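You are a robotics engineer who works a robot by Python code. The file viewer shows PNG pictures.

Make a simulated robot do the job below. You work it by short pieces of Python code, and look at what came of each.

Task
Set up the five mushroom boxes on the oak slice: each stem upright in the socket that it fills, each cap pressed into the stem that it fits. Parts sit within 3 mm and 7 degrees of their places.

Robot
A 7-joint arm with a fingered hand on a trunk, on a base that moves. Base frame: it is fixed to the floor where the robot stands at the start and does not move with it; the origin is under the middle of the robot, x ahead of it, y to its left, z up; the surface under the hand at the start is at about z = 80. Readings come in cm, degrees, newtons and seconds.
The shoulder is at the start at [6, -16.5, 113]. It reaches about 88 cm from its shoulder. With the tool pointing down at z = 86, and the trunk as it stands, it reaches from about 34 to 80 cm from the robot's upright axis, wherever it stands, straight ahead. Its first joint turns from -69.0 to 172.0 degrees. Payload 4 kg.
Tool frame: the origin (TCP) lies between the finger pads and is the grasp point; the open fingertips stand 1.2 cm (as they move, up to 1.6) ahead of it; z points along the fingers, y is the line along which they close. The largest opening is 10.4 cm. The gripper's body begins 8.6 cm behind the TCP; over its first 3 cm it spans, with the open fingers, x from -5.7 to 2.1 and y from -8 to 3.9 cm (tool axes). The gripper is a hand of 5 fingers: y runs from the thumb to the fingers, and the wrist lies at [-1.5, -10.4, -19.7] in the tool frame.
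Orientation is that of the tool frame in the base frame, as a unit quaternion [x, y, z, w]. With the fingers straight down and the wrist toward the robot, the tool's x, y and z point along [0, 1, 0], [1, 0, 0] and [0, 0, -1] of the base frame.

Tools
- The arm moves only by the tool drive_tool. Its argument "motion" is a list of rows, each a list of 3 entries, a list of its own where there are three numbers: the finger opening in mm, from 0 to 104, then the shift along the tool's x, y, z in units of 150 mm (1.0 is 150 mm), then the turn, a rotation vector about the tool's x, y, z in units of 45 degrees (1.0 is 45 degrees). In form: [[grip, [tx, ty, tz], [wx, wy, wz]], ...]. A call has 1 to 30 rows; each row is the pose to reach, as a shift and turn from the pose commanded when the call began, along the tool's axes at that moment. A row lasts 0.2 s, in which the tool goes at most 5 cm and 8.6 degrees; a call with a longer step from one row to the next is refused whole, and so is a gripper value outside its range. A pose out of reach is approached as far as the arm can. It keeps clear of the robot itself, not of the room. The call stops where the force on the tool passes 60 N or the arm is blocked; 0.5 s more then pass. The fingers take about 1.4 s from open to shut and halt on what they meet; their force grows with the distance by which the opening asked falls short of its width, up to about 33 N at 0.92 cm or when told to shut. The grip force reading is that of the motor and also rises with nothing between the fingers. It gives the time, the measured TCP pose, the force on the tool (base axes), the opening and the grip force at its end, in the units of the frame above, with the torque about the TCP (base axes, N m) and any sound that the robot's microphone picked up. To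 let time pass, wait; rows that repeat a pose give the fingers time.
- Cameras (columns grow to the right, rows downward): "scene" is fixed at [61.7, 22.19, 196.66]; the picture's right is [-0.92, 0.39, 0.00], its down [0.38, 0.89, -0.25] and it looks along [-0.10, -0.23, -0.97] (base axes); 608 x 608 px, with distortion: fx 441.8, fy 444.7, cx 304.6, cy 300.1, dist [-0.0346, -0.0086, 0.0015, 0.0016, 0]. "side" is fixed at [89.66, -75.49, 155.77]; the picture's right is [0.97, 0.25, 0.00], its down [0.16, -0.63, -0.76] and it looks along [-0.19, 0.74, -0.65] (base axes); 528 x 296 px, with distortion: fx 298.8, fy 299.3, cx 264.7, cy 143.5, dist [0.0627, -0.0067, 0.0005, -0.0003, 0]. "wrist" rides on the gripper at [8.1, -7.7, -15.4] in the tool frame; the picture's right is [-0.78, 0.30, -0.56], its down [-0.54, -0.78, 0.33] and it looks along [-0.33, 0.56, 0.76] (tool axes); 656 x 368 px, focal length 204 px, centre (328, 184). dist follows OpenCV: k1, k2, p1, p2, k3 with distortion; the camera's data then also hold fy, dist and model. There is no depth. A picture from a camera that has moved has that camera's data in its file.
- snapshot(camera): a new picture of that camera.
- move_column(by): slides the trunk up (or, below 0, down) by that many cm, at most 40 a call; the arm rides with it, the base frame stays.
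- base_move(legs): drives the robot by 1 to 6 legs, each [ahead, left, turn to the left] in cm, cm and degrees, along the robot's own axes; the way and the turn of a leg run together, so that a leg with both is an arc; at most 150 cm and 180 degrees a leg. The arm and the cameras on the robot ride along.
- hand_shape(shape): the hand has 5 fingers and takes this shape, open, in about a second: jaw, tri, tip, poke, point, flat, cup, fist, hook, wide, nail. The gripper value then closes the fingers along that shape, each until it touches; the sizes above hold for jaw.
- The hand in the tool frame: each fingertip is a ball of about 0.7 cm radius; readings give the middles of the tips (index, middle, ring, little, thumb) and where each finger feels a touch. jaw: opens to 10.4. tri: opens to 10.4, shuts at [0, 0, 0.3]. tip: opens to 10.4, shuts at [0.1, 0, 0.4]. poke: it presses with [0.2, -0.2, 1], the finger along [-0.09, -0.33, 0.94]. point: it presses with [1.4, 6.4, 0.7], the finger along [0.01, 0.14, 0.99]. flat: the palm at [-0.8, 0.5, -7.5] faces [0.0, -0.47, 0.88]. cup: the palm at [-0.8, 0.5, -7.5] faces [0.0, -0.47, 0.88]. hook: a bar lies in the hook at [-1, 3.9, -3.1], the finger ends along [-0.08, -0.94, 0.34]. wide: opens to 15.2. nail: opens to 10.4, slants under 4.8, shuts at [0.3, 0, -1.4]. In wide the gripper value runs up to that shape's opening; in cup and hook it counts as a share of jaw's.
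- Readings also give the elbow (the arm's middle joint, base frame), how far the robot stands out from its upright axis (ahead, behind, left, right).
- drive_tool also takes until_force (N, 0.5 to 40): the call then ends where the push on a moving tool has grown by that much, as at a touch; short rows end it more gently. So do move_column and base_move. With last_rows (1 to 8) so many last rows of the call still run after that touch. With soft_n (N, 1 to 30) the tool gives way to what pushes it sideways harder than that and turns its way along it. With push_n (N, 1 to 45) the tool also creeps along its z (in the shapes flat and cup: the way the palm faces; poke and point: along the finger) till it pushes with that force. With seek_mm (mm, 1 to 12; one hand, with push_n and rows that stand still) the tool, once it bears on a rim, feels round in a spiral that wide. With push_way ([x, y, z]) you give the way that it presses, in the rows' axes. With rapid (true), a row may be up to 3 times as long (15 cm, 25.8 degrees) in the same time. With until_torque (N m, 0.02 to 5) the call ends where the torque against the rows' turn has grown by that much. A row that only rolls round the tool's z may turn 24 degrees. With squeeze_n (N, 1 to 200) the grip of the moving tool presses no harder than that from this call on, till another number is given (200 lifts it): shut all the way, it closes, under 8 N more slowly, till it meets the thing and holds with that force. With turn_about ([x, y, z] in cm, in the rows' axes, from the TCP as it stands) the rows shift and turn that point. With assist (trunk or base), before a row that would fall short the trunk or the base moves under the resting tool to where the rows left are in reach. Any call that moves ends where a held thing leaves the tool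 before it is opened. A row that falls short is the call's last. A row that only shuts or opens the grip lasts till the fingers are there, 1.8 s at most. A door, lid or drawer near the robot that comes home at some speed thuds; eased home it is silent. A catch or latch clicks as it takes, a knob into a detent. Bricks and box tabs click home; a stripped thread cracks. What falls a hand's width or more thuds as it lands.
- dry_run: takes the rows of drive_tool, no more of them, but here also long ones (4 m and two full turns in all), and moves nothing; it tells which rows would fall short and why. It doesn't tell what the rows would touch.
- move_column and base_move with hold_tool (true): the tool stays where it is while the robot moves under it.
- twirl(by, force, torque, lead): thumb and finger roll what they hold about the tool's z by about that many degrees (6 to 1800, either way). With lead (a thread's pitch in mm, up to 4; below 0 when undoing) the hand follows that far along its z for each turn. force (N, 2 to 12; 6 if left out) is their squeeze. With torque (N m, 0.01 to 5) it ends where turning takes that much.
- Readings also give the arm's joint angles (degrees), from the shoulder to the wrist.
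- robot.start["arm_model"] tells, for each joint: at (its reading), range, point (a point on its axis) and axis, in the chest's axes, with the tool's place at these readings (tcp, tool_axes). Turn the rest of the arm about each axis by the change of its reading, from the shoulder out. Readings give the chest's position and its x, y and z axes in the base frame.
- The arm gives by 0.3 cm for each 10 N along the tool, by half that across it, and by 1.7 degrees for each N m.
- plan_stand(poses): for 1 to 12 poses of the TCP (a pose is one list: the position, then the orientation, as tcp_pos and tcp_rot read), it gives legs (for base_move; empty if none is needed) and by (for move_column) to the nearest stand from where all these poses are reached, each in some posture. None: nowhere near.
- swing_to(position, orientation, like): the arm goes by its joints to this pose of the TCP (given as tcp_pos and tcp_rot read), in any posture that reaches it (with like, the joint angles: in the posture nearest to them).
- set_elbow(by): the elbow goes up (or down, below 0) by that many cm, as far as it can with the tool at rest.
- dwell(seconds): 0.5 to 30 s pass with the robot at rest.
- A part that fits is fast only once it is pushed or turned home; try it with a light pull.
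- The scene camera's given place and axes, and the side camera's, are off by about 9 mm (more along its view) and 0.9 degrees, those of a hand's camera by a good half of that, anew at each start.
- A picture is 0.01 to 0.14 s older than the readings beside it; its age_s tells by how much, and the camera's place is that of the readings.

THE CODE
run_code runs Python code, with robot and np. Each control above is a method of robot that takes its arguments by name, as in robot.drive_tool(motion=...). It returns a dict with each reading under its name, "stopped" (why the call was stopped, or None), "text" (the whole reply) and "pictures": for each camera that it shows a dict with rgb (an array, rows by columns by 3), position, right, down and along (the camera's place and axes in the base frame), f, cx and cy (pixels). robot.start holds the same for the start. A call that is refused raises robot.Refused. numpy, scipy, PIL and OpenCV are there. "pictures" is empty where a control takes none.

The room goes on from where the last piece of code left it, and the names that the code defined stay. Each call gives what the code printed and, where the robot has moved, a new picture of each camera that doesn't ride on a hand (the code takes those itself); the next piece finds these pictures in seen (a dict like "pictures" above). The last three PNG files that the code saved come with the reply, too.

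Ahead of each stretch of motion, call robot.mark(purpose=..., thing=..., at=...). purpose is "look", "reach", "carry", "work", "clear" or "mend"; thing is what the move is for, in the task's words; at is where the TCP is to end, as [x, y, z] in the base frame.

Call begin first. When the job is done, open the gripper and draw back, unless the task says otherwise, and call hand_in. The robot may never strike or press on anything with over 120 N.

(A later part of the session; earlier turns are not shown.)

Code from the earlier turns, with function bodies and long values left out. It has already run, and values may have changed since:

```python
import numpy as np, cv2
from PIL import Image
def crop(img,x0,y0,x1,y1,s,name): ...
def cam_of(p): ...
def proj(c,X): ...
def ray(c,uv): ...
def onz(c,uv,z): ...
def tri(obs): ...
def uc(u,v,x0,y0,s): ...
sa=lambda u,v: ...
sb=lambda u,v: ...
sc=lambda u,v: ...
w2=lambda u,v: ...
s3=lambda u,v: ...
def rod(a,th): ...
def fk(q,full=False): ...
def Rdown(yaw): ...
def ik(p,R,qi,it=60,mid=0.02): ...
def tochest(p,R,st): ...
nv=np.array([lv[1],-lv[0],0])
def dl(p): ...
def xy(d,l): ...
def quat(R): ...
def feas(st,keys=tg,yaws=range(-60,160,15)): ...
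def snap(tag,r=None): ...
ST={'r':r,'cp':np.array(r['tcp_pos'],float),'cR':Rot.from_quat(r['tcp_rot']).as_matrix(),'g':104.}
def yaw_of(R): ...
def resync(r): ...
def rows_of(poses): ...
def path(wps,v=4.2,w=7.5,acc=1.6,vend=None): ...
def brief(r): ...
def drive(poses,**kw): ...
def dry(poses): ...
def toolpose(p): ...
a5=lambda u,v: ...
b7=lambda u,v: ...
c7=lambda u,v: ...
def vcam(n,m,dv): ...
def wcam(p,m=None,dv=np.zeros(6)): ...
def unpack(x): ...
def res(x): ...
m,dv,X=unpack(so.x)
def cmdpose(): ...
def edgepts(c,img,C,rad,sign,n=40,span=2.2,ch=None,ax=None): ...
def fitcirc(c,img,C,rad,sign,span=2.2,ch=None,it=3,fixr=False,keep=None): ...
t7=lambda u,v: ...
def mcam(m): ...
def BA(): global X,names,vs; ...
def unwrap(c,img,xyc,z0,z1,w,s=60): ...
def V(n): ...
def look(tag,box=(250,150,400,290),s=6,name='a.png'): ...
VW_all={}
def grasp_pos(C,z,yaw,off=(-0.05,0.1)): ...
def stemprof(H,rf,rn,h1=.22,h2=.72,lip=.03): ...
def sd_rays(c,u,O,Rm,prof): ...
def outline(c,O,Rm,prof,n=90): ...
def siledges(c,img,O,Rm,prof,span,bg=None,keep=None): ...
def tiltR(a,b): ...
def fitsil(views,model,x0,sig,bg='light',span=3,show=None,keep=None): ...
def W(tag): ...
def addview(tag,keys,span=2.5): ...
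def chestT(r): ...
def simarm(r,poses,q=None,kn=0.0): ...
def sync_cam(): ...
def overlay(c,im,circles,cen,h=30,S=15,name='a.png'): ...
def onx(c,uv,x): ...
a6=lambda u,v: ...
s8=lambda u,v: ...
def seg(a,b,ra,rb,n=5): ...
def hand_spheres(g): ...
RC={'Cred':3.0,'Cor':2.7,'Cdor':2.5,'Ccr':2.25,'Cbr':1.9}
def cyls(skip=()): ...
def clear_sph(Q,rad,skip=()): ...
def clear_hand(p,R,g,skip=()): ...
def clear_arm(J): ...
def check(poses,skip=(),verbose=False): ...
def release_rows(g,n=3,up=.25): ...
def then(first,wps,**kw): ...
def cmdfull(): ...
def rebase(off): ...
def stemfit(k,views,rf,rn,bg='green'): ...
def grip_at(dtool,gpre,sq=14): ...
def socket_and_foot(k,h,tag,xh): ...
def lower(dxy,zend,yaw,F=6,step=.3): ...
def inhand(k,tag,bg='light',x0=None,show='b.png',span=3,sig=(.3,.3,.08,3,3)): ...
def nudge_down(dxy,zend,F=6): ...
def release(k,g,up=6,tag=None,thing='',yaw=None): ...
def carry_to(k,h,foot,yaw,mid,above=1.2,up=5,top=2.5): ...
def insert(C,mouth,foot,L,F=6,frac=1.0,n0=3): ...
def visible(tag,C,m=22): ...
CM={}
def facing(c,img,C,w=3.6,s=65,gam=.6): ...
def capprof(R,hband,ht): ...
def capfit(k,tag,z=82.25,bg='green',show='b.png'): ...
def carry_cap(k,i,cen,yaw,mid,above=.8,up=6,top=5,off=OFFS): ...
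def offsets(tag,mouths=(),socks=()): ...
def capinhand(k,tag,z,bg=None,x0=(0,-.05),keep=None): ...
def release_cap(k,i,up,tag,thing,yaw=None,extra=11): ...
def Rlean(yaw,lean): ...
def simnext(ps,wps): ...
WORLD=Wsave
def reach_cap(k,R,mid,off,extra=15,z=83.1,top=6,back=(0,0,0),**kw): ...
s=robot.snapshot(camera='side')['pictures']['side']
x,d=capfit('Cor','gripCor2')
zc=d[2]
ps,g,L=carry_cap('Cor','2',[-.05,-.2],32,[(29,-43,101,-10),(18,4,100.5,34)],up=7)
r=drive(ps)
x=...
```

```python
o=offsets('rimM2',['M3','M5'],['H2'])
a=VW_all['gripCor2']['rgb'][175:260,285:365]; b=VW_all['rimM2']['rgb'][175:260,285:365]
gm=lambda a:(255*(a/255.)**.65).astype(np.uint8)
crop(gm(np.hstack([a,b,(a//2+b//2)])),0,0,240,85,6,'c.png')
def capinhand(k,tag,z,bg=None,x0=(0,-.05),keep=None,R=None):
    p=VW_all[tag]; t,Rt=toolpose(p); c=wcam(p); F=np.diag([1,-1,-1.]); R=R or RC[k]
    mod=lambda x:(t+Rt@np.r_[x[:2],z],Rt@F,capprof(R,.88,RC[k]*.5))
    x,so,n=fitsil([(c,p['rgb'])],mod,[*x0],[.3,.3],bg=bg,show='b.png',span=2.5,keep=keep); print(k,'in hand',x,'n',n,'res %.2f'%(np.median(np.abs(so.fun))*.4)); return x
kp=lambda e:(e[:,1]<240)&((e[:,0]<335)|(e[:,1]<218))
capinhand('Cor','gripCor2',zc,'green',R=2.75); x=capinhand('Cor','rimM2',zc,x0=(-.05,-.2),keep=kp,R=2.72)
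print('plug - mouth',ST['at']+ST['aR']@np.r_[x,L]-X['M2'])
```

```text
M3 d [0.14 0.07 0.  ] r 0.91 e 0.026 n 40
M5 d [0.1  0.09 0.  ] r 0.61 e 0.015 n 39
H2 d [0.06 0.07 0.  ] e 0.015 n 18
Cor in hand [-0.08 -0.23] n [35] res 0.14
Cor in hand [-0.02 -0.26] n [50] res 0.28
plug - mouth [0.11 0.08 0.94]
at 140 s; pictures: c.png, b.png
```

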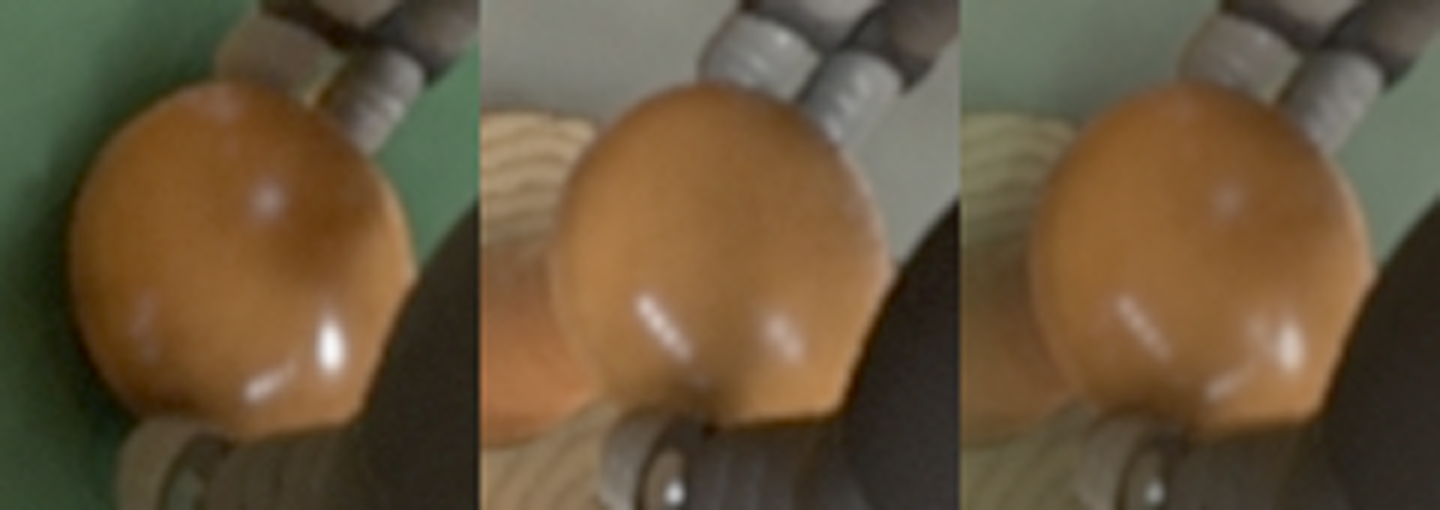

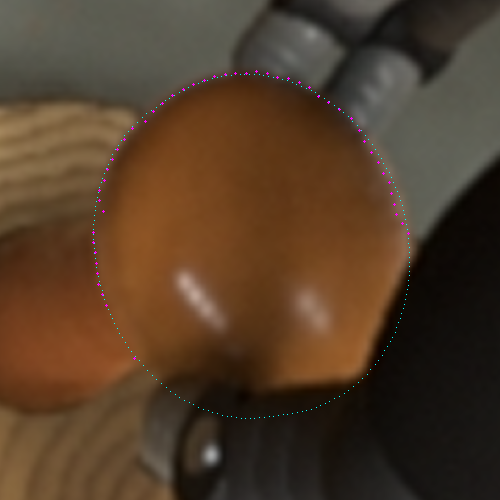

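```python
robot.mark(purpose='work',thing='second largest cap',at=[40.1,34.9,91.8])
r=lower([0,0],91.3,32,F=4,step=.2); c,im=look('inM2',box=(240,140,410,310),s=5)
print('plug depth',X['M2'][2]+L-ST['at'][2])
```

```text
t 141.8 stop stopped in row 8: the force on the tool changed by as much as was asked; the commanded pose now lies on the row's line, as far along as the tool got tcp [39.88, 34.85, 92.37] err [-0.34 -0.14  1.03] yaw 32.3 z [ 0.  0. -1.] F [0.2, 0.0, -1.1] M [0.02, -0.01, -0.01] w 4.48 gf 16.4
  tips [[0.9, 2.76, 0.42], [-0.92, 2.87, 0.38], [0.15, -3.43, 0.32]] q [77.2, -2.2, -90.3, 62.5, -138.8, 86.2, -85.5] elbow [47.47, 0.19, 115.79] [  9.   -17.72] chest z 123.37
  >> touch: [[0.78, 2.39, 0.43], [-0.76, 2.32, 0.32], -, -, [0.04, -2.91, 0.26]]
  >> joints allow a turn about the tool's z of: [40.0, -70.0]
  >> stopped in row 8: the force on the tool changed by as much as was asked; the commanded pose now lies on the row's line, as far along as the tool got
inM2 tool [39.93 35.05 92.52] yaw 32.4 z [0.004, -0.001, -1.0] cmd [39.9  34.75 92.42]
plug depth 0.1895951521439514
at 142 s; pictures: scene, side, a.png
```

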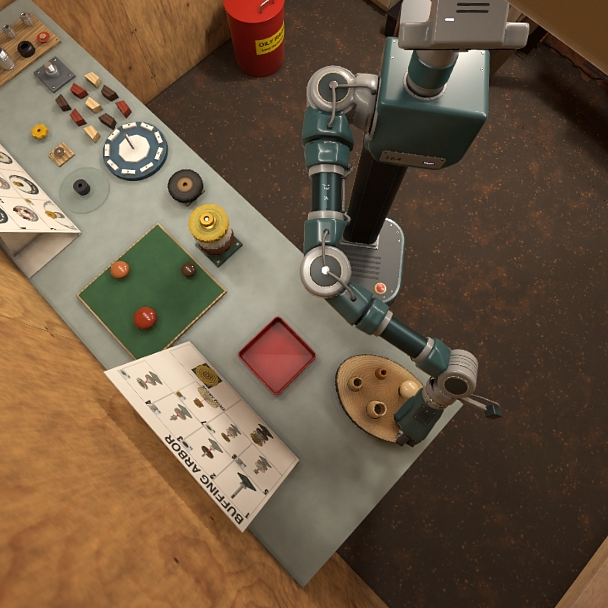

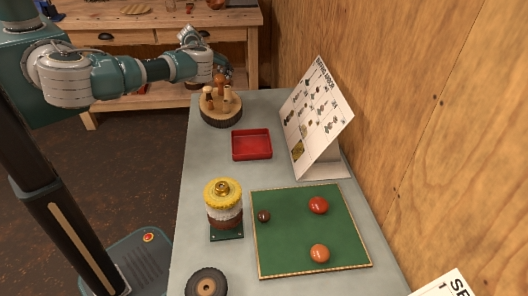

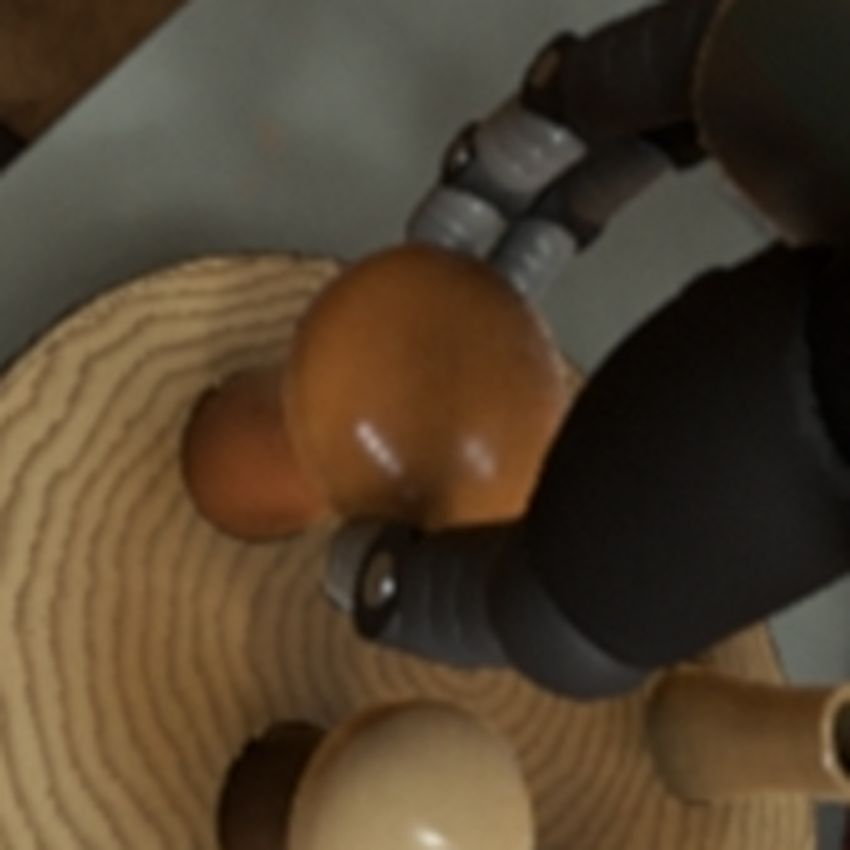

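```python
o=offsets('inM2',['M3','M5'],['H2'])
x2=capinhand('Cor','inM2',zc,x0=x,keep=kp,R=2.72)
print('plug - mouth',ST['at']+ST['aR']@np.r_[x2,L]-X['M2'])
c,im=W('inM2'); 
_=overlay(c,gm(im),[(X['H2']+np.mean(o,0),1.94,(0,255,0)),(X['M2']+np.mean(o,0),1.47,(0,255,255))],X['H2']+[0,0,4],h=45,S=10,name='a.png')
```

```text
M3 d [0.13 0.   0.  ] r 0.92 e 0.016 n 40
M5 d [0.05 0.07 0.  ] r 0.63 e 0.023 n 40
H2 d [0.   0.07 0.  ] e 0.022 n 20
Cor in hand [-0.04 -0.25] n [47] res 0.20
plug - mouth [-0.16  0.13 -0.19]
at 142 s; pictures: b.png, a.png
```

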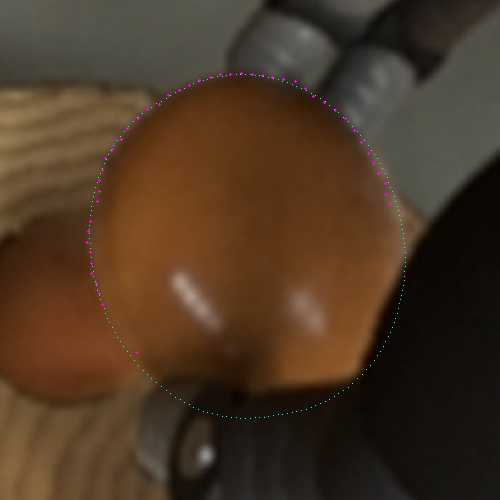

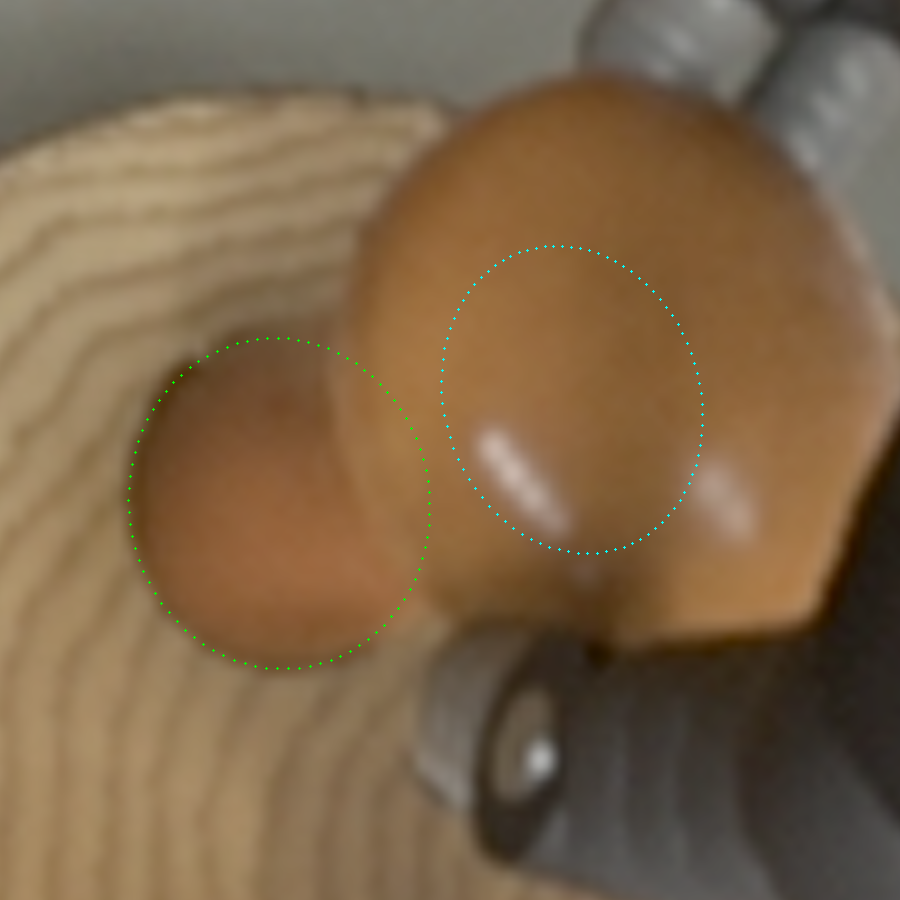

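```python
def nudge_cap(dxy,zend,F=4):
    ST['cp']=ST['at'].copy(); z0=ST['cp'][2]; b=ST['cp'][:2]+np.array(dxy)
    return drive([(np.r_[b,z0+.08],ST['cR'],0)]+[(np.r_[b,z],ST['cR'],0) for z in np.arange(z0-.05,zend,-.17)],until_force=F)
r=nudge_cap([.21,-.08],91.3); c,im=look('inM2b',box=(240,140,410,310),s=5)
o=offsets('inM2b',['M3','M5'],['H2']); x2=capinhand('Cor','inM2b',zc,x0=x,keep=kp,R=2.72)
print('plug - mouth',ST['at']+ST['aR']@np.r_[x2,L]-X['M2']-np.mean(o,0))
```

```text
t 144.1 stop stopped in row 8: the force on the tool changed by as much as was asked; the commanded pose now lies on the row's line, as far along as the tool got tcp [40.11, 34.75, 91.58] err [-0.03 -0.22  0.13] yaw 32.3 z [ 0.  0. -1.] F [-0.2, -0.1, 1.8] M [0.0, 0.03, 0.02] w 4.48 gf 16.3
  tips [[0.9, 2.76, 0.42], [-0.89, 2.83, 0.33], [0.15, -3.43, 0.32]] q [76.8, -1.9, -90.7, 62.3, -139.0, 85.5, -85.3] elbow [47.26, 0.1, 115.7] [  8.77 -17.72] chest z 123.38
  >> touch: [[0.72, 2.35, 0.32], [-0.73, 2.49, 0.37], -, -, [0.12, -2.89, 0.23]]
  >> joints allow a turn about the tool's z of: [40.0, -70.0]
  >> stopped in row 8: the force on the tool changed by as much as was asked; the commanded pose now lies on the row's line, as far along as the tool got
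inM2b tool [40.11 34.89 91.88] yaw 32.3 z [0.002, -0.001, -1.0] cmd [40.11 34.71 91.73]
M3 d [ 0.04 -0.04  0.  ] r 0.92 e 0.019 n 40
M5 d [-0.02  0.01  0.  ] r 0.63 e 0.013 n 40
H2 d [-0.06 -0.01  0.  ] e 0.017 n 20
Cor in hand [-0.03 -0.25] n [49] res 0.16
plug - mouth [ 0.03 -0.02 -0.83]
at 144 s; pictures: scene, side, a.png, b.png
```

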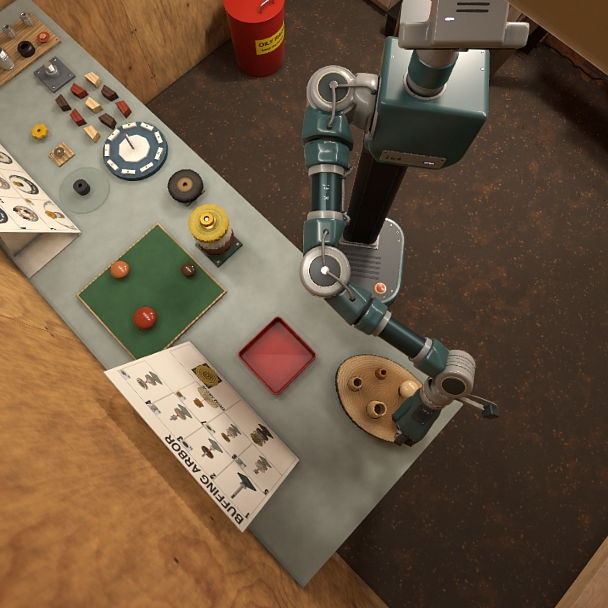

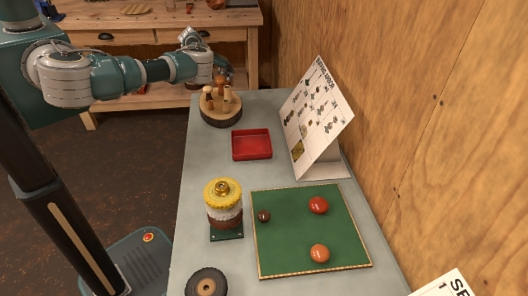

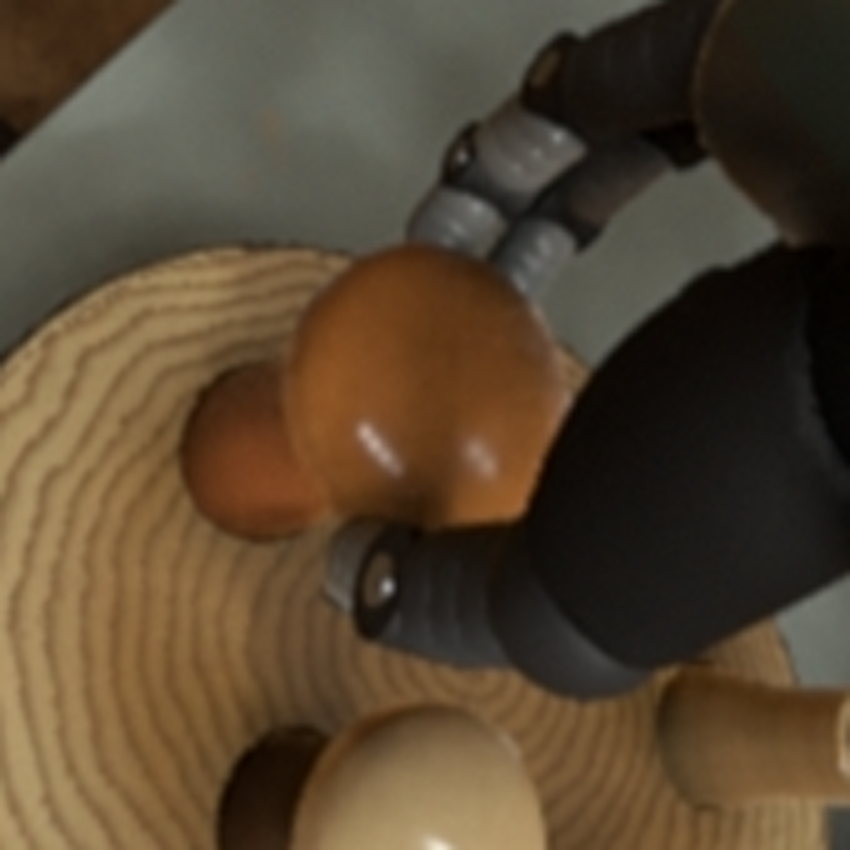

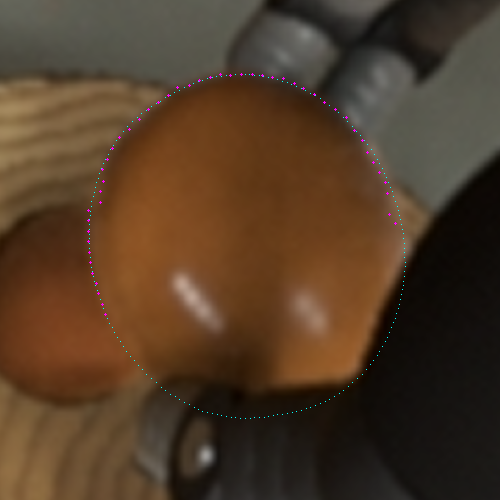

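```python
r=drive([(ST['cp'],ST['cR'],0)]*4,push_n=12); c,im=look('pressM2',box=(240,140,410,310),s=5)
```

```text
t 145.2 stop None tcp [40.05, 34.81, 91.64] err [-0.06  0.06  0.06] yaw 32.2 z [ 0.    0.01 -1.  ] F [-0.1, 0.7, 10.0] M [-0.02, 0.01, -0.01] w 4.54 gf 16.0
  tips [[0.9, 2.76, 0.42], [-0.95, 2.75, 0.29], [0.15, -3.43, 0.32]] q [76.6, -2.0, -90.9, 62.0, -139.2, 85.1, -85.2] elbow [47.55, 0.17, 115.56] [  9.07 -17.77] chest z 123.4
  >> mean force: [-0.19, 0.92, 7.41]
  >> touch: [[0.74, 2.45, 0.43], [-0.72, 2.41, 0.33], -, -, [0.1, -2.83, 0.23]]
  >> joints allow a turn about the tool's z of: [40.0, -70.0]
  >> heard: snap
pressM2 tool [40.24 34.86 91.71] yaw 32.3 z [0.003, 0.004, -1.0] cmd [40.16 34.72 91.03]
at 145 s; pictures: scene, side, a.png
```

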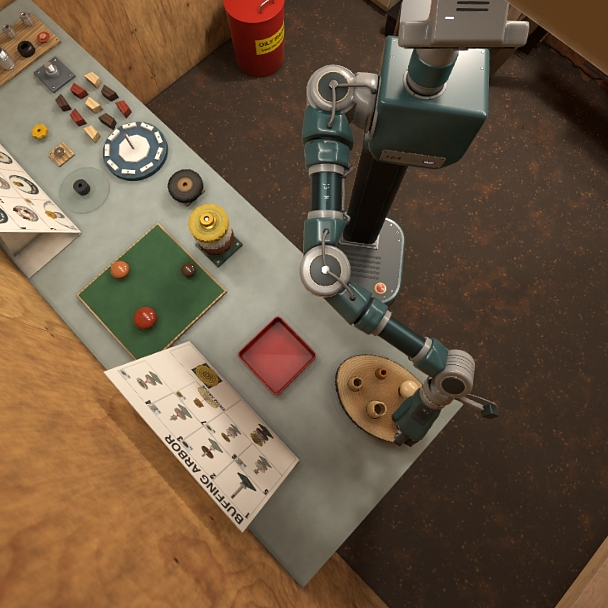

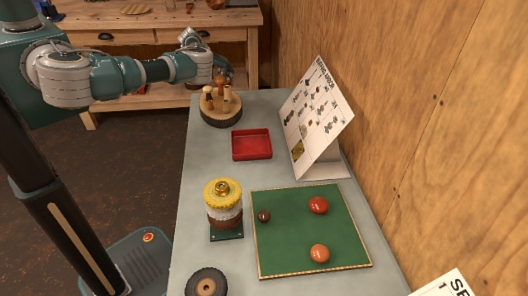

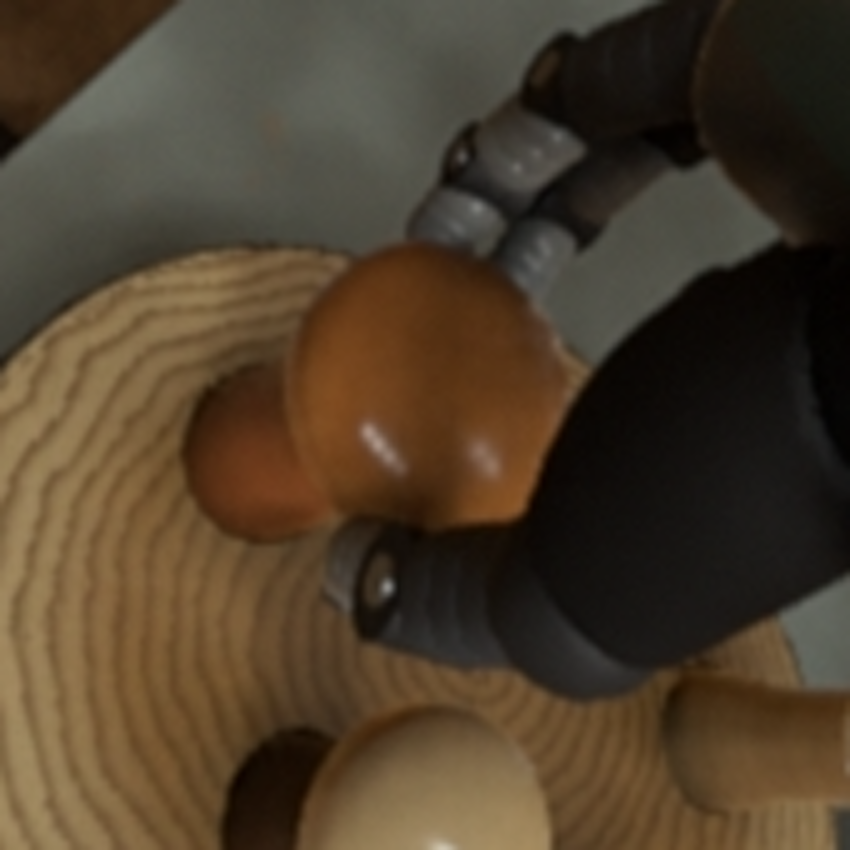

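```python
c,im=release_cap('Cor','2',6,'relM2','second largest cap')
cs=V('side')[0]; t0,R0=toolpose(VW_all['slipCor'])
S=12; x0_,y0_=235,150
a=cv2.resize(np.ascontiguousarray(gm(s['rgb'])[y0_:255,x0_:310]),None,fx=S,fy=S,interpolation=cv2.INTER_CUBIC)
def pt(P3): u=proj(cs,t0+R0@np.array(P3,float))[0]; return (int((u[0]-x0_+.5)*S),int((u[1]-y0_+.5)*S))
for xx in (-6,-5,-4,0,2,3):
    pl=[(xx,3,-4),(xx,2.5,-9),(xx,-1,-11),(xx,-4,-13),(xx,-7,-16),(xx,-10.4,-19.7)]
    for A,B in zip(pl[:-1],pl[1:]): cv2.line(a,pt(A),pt(B),(255,255,0) if xx in(-6,0) else (0,255,255),1); cv2.circle(a,pt(A),2,(255,0,0),-1)
Image.fromarray(a).save('a.png')
```

```text
clearance (1.8, 'Ccr')
t 146.9 stop None tcp [40.01, 34.95, 97.66] err [-0.26  0.1  -0.05] yaw 32.1 z [ 0.  0. -1.] F [-0.1, 0.8, 1.1] M [0.0, 0.02, 0.01] w 6.52 gf 0.0
  tips [[0.75, 3.98, 0.39], [-0.9, 3.99, 0.36], [-0.05, -4.25, 0.23]] q [82.1, -1.1, -88.4, 65.2, -135.1, 90.1, -87.1] elbow [48.21, 0.49, 118.88] [  9.8  -17.72] chest z 123.52
  >> joints allow a turn about the tool's z of: [40.0, -70.0]
relM2 tool [40.29 35.07 97.79] yaw 32.3 z [0.001, 0.001, -1.0] cmd [40.12 34.74 97.61]
at 147 s; pictures: scene, side, b.png, a.png
```

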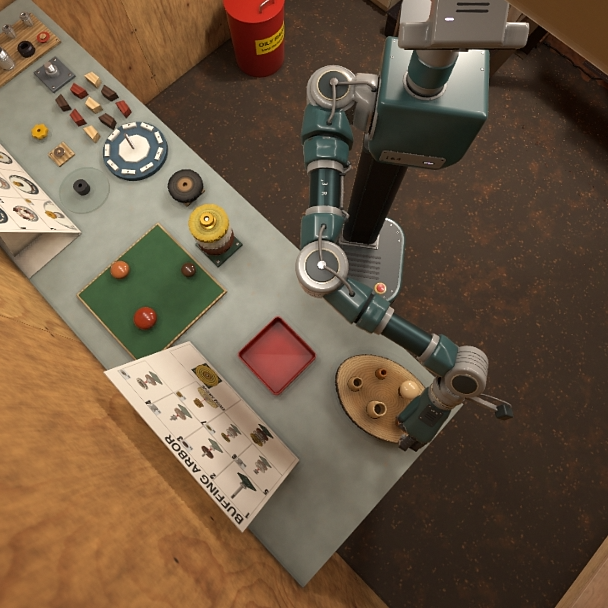

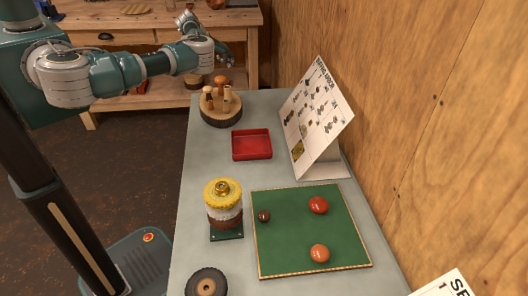

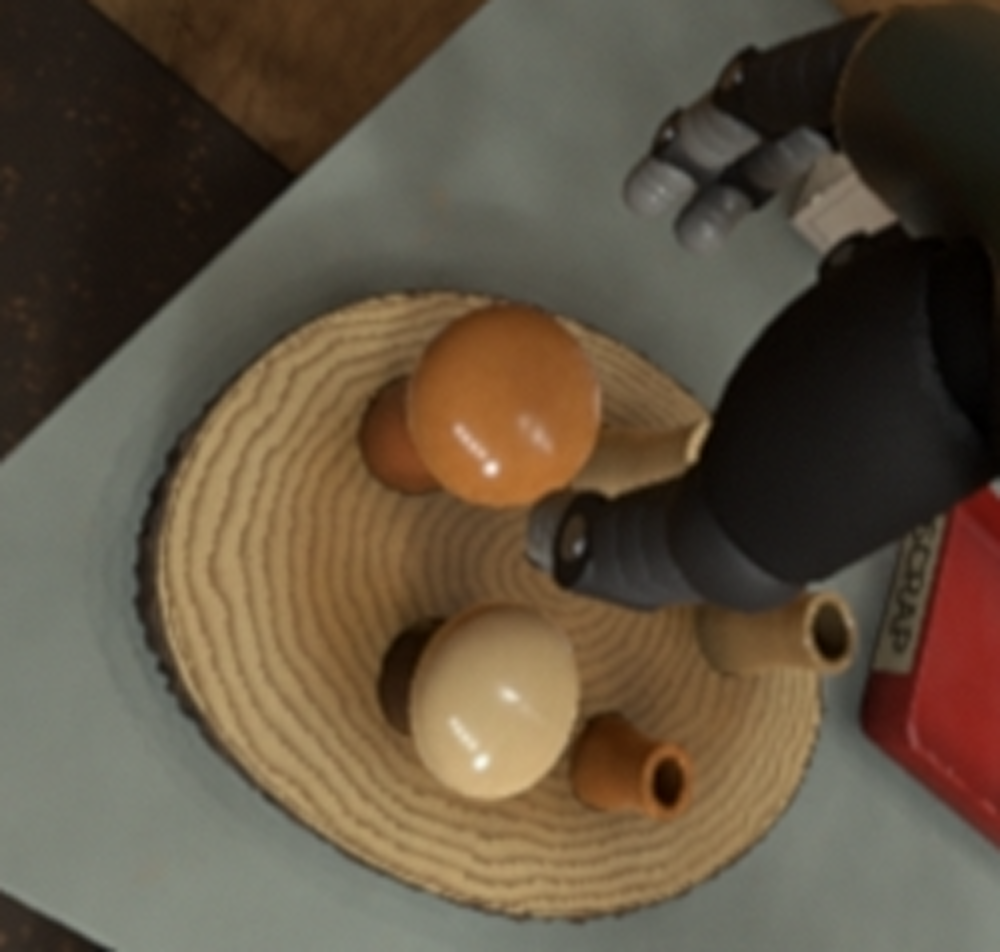

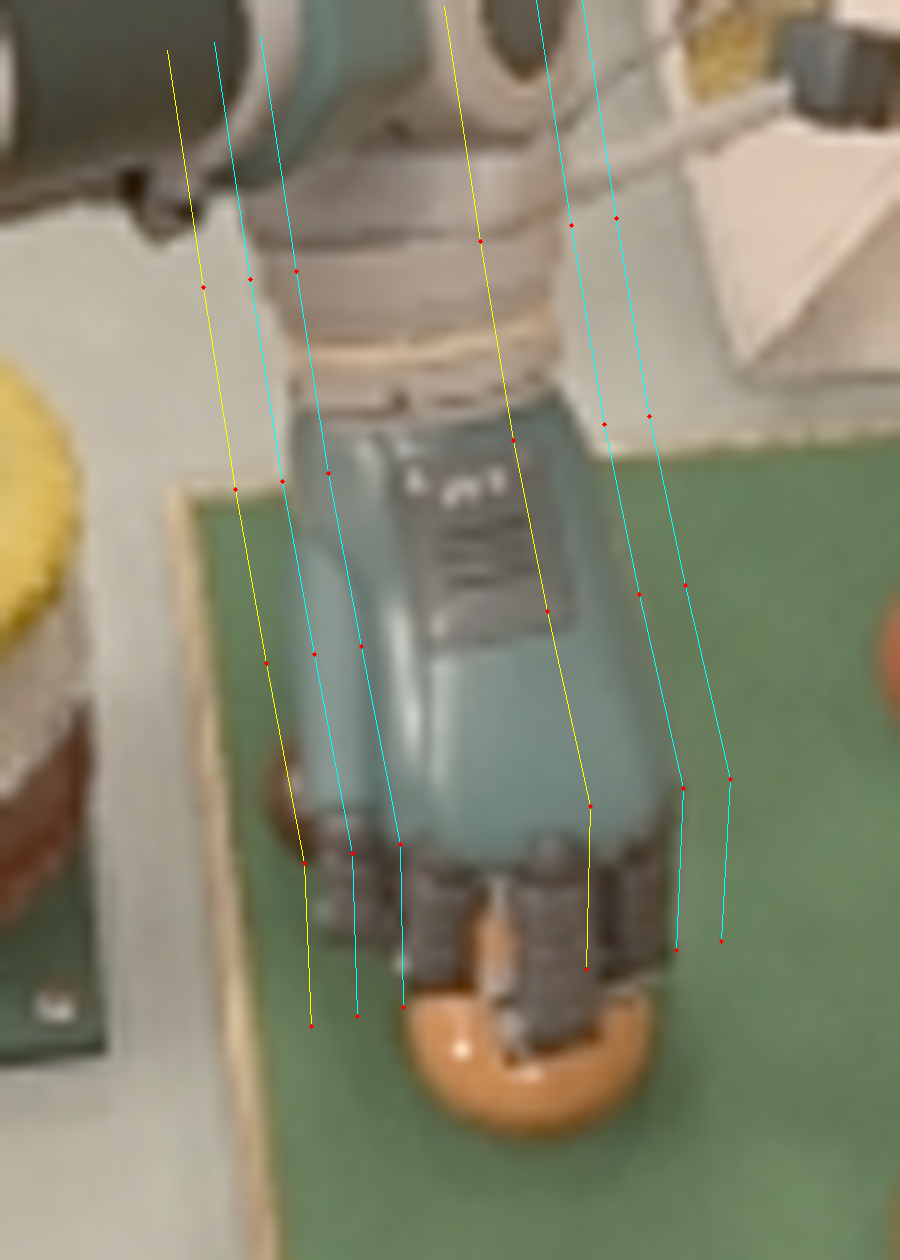

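```python
for t in ['atCor','slipCor','atCor2']: 
    try: capfit('Cbr',t,bg='light',show=None)
    except Exception as ex: print(t,ex)
ps,g=reach_cap('Cbr',Rlean(-57,6.5),[(17,-4,100,32),(28,-36,100,Rlean(-15,3))],[.1,.05,.05],extra=14,top=8,z=83.0,back=nv*1.8,v=4.4,w=7.8)
print([clear_hand(p,R,gg,('Cbr',)) for p,R,gg in ps[-14:]]); dry(ps); print(g)
```

```text
Cbr [ 75.69 -24.25   1.9    0.96] n [67] res 0.15 underside in tool [-2.69 -7.49  0.76]
Cbr [ 75.75 -24.31   1.95   0.86] n [80] res 0.20 underside in tool [-2.81 -7.26  3.78]
Cbr [ 75.67 -24.13   1.89   0.92] n [48] res 0.20 underside in tool [-2.75 -7.18  0.66]
26 rows; hand (0.9, 'arbor') row 25 arm (5.6, 'nut') row 25 ik err 0.00 joint margins [88. 25. 51. 19. 29.  9. 86.] end q [  63.   81.  -96.  100. -121.   91.  -39.] elbow z 120
[(15.5, 'card'), (13.6, 'arbor'), (11.8, 'arbor'), (10.1, 'arbor'), (8.4, 'arbor'), (6.8, 'arbor'), (5.2, 'arbor'), (3.8, 'arbor'), (3.2, 'arbor'), (2.7, 'arbor'), (1.9, 'arbor'), (1.2, 'arbor'), (1.0, 'arbor'), (0.9, 'arbor')]
26 rows; every row is in reach
fingertips at the last pose, as now bent (base frame): [[78.2, -27.3, 82.5], [76.8, -28.2, 82.8], [73.4, -24.7, 88.7], [72.5, -25.2, 89.5], [73.0, -20.8, 82.7]]
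[ 75.47 -24.23  83.  ]
at 147 s; pictures: scene, side
```

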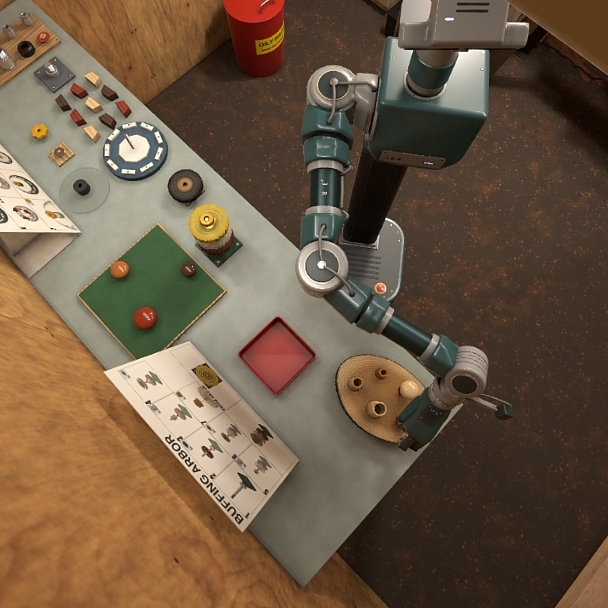

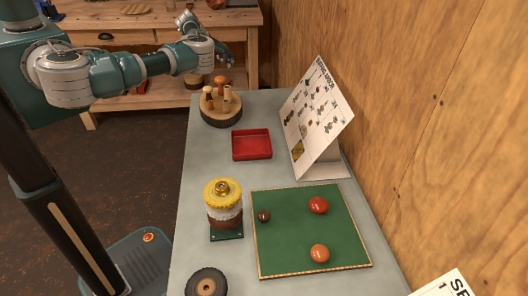

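```python
CM['Cbr'][:2]=[75.62,-24.2]; RC['Cbr']=1.93; WORLD['Cbr'][:2]=CM['Cbr'][:2]
Rb=Rlean(-57,6.5); rebase(np.array([.1,.05,.05])); gb=np.r_[CM['Cbr'][:2],82.63]-Rb@np.array([0,0,.37])
ps=path([(np.r_[xy(17,-4),100],32,60),(np.r_[xy(28.5,-36),100],Rlean(-15,3),54),(gb+[0,0,9]+nv*2.3,Rb,53),(gb+[0,0,4]+nv*1.0,Rb,53)],v=4.4,w=7.8,vend=.7)
check(ps,('Cbr',))
robot.mark(purpose='reach',thing='smallest cap',at=[float(a) for a in gb])
r=drive(ps); c,im=look('overCbr',box=(230,140,420,330),s=4)
x,d=capfit('Cbr','overCbr',bg='light')
s2=robot.snapshot(camera='side')['pictures']['side']; crop(gm(s2['rgb']),190,130,310,245,8,'c.png')
```

```text
24 rows; hand (2.7, 'arbor') row 23 arm (8.7, 'nut') row 23 ik err 0.00 joint margins [88. 25. 53. 20. 29.  8. 86.] end q [  66.   83.  -94.  102. -120.   95.  -43.] elbow z 121
t 152.1 stop None tcp [76.36, -24.0, 87.0] err [-0.22 -0.2   0.  ] yaw -57.1 z [-0.1  -0.06 -0.99] F [-0.8, -0.5, -0.5] M [0.01, -0.01, 0.01] w 5.32 gf 0.0
  tips [[0.89, 3.35, 0.38], [-0.85, 3.42, 0.37], [0.05, -3.41, 0.27]] q [61.0, 83.1, -87.8, 103.1, -120.4, 97.0, -41.3] elbow [64.28, -42.59, 120.78] [  8.44 -63.68] chest z 123.7
  >> joints allow a turn about the tool's z of: [240.0, -100.0]
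overCbr tool [ 76.59 -23.85  87.  ] yaw -56.9 z [-0.096, -0.062, -0.993] cmd [ 76.45 -23.96  86.96]
Cbr [ 75.59 -24.37   1.96   0.54] n [47] res 0.26 underside in tool [-0.58 -0.11  4.85]
at 152 s; pictures: scene, side, a.png, b.png, c.png
```

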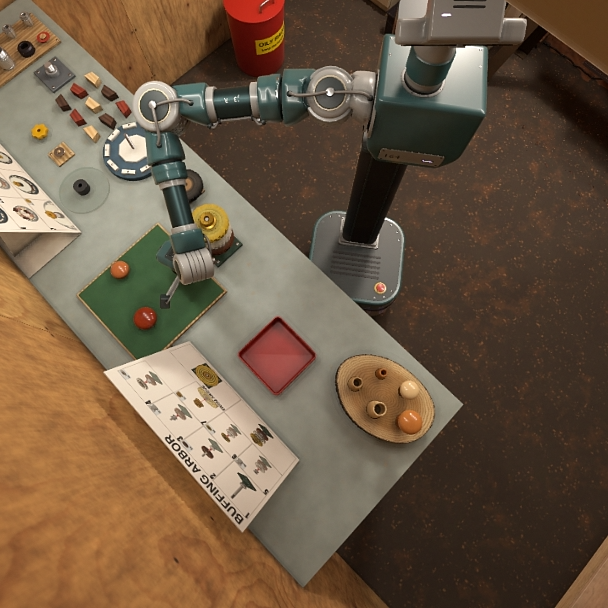

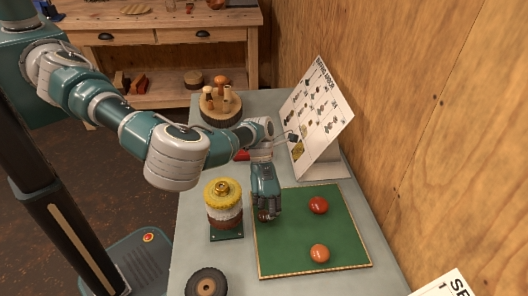

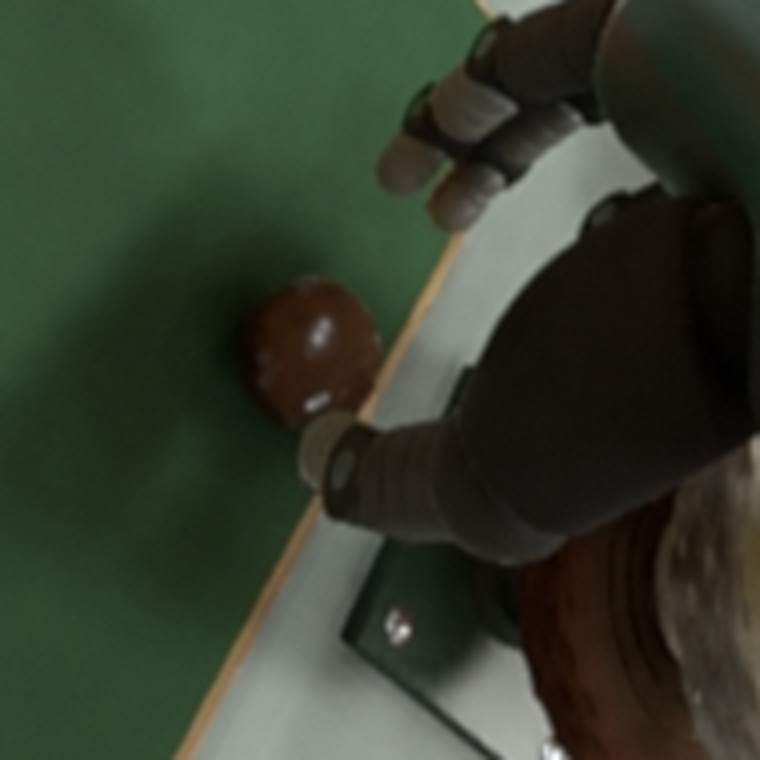

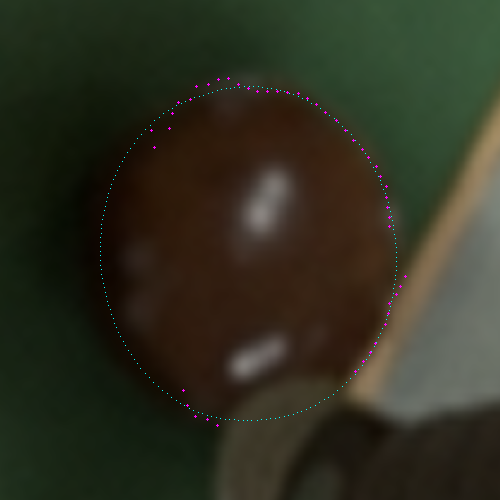

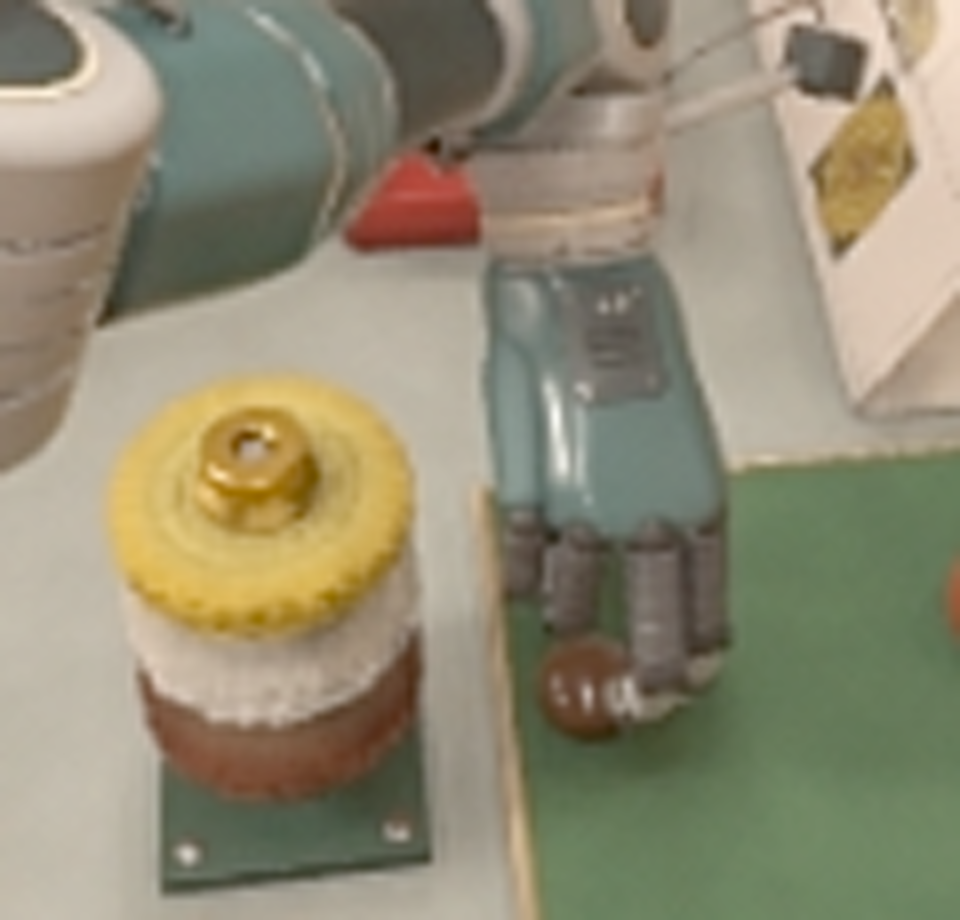

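```python
def chroma(im):
    f=cv2.GaussianBlur(im.astype(np.float32),(0,0),.6); v=np.clip(((f[...,0]-f[...,1])/(f[...,0]+f[...,1]+6)+.18)/.42,0,1)[...,None]
    return (v*np.array([180,100,40])+(1-v)*np.array([40,110,60])).astype(np.uint8)
def capfit2(k,tag,z=82.25,R=None,keep=None):
    c,im=W(tag); R=R or RC[k]
    mod=lambda x:(np.r_[x[:2],z],np.eye(3),capprof(x[2],.88,R*.5))
    x,so,n=fitsil([(c,chroma(im))],mod,[*CM[k][:2],R],[.4,.4,.08],bg='green',show='b.png',span=3.5,keep=keep)
    t,Rt=toolpose(VW_all[tag]); d=Rt.T@(np.r_[x[:2],82.68]-t); print(k,x,'n',n,'res %.2f'%(np.median(np.abs(so.fun))*.4),'rim centre in tool',d); return x,d
x,d=capfit2('Cbr','overCbr')
CM['Cbr'][:2]=x[:2]; gb=np.r_[x[:2],82.63]-Rb@np.array([0.03,-.06,.37]); print(gb)
ST['cp']=ST['at'].copy()
if np.linalg.norm(x[:2]-[75.62,-24.2])<.35:
    r=drive(path([(gb+[0,0,1.5]+nv*.15,Rb,53),(gb,Rb,53)],v=.6,vend=.3),until_force=4); c,im=look('atCbr',box=(240,140,410,310),s=5)
    x,d=capfit2('Cbr','atCbr')
```

```text
Cbr [ 75.67 -24.14   1.93] n [62] res 0.28 rim centre in tool [-0.43 -0.26  4.4 ]
[ 75.71 -24.18  83.  ]
t 154.3 stop None tcp [75.53, -24.2, 82.95] err [-0.18 -0.02 -0.05] yaw -57.1 z [-0.1  -0.06 -0.99] F [-0.2, -0.6, 0.3] M [0.01, 0.01, 0.01] w 5.32 gf 0.1
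  tips [[0.89, 3.35, 0.38], [-0.85, 3.42, 0.37], [0.05, -3.41, 0.27]] q [57.0, 80.6, -89.9, 101.1, -121.9, 92.3, -37.9] elbow [64.58, -41.77, 119.67] [  9.03 -63.03] chest z 123.7
  >> joints allow a turn about the tool's z of: [240.0, -100.0]
atCbr tool [ 75.72 -24.34  83.05] yaw -57.0 z [-0.095, -0.06, -0.994] cmd [ 75.61 -24.28  82.96]
Cbr [ 75.81 -24.35   1.96] n [68] res 0.37 rim centre in tool [0.11 0.06 0.36]
at 154 s; pictures: scene, side, a.png, b.png
```

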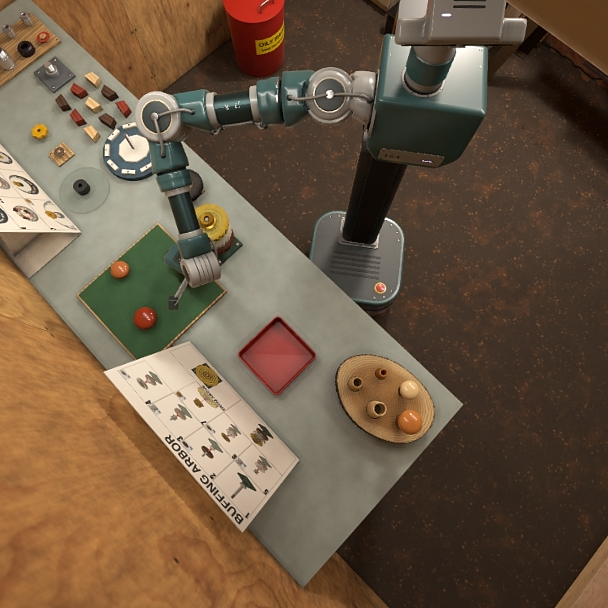

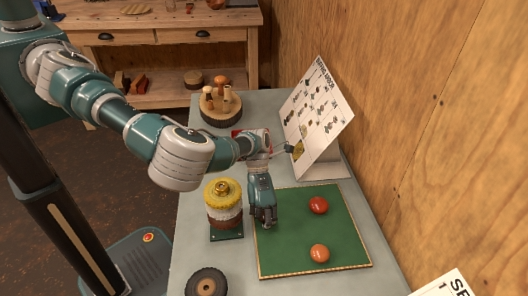

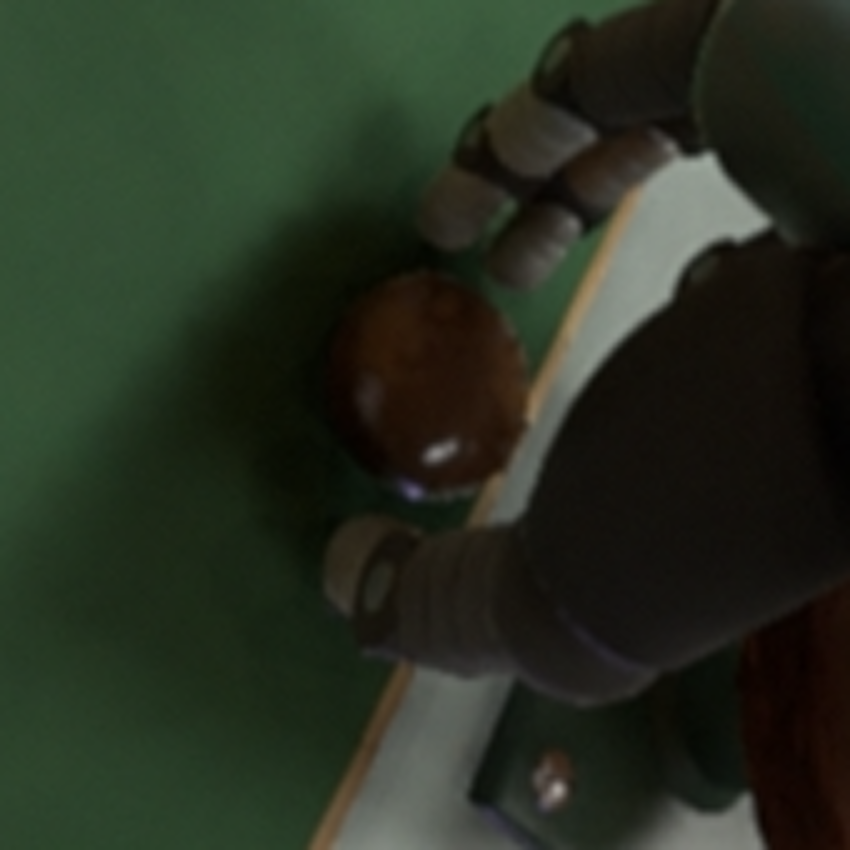

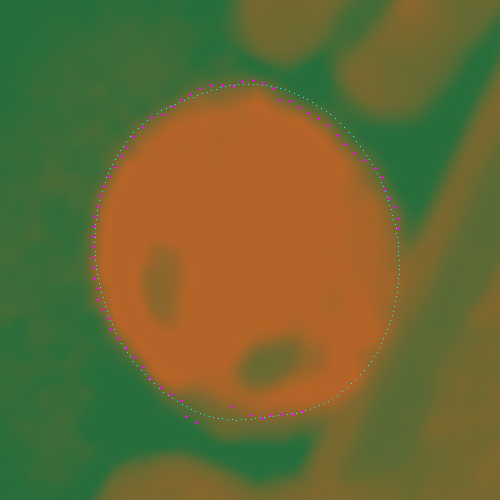

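```python
r=grip_at([0,0,0],44,sq=15)
c,im=look('gripCbr',box=(240,140,410,310),s=5); Rgrip=ST['aR'].copy(); zgrip=ST['at'][2]
x,d=capfit2('Cbr','gripCbr')
print([(y,clear_hand(X['M5']+[0,0,.6],Rlean(y,6.5),50,('Cbr','S5'))) for y in range(20,91,10)])
```

```text
t 155.7 stop None tcp [75.54, -24.19, 82.97] err [-0.18  0.15 -0.08] yaw -57.1 z [-0.1  -0.06 -0.99] F [-0.1, -0.3, 0.2] M [0.03, -0.02, -0.01] w 3.29 gf 10.5
  tips [[0.77, 2.29, 0.38], [-0.91, 2.37, 0.41], [-0.04, -2.51, 0.28]] q [57.0, 80.7, -89.9, 101.1, -121.9, 92.3, -38.0] elbow [64.58, -41.77, 119.67] [  9.03 -63.03] chest z 123.7
  >> mean force: [0.21, -0.11, 0.07]
  >> touch: [[0.74, 1.72, 0.39], [-0.69, 1.89, 0.42], -, -, [0.16, -1.94, 0.36]]
  >> joints allow a turn about the tool's z of: [240.0, -100.0]
gripCbr tool [ 75.73 -24.33  83.08] yaw -57.0 z [-0.095, -0.06, -0.994] cmd [ 75.63 -24.19  82.97]
Cbr [ 75.7  -24.33   2.04] n [35] res 0.18 rim centre in tool [ 0.02 -0.02  0.4 ]
[(20, (1.2, 'S3')), (30, (1.6, 'S3')), (40, (1.6, 'S1')), (50, (1.8, 'S1')), (60, (1.8, 'S1')), (70, (1.4, 'Ccr')), (80, (0.7, 'Ccr')), (90, (0.2, 'Ccr'))]
at 156 s; pictures: scene, side, a.png, b.png
```

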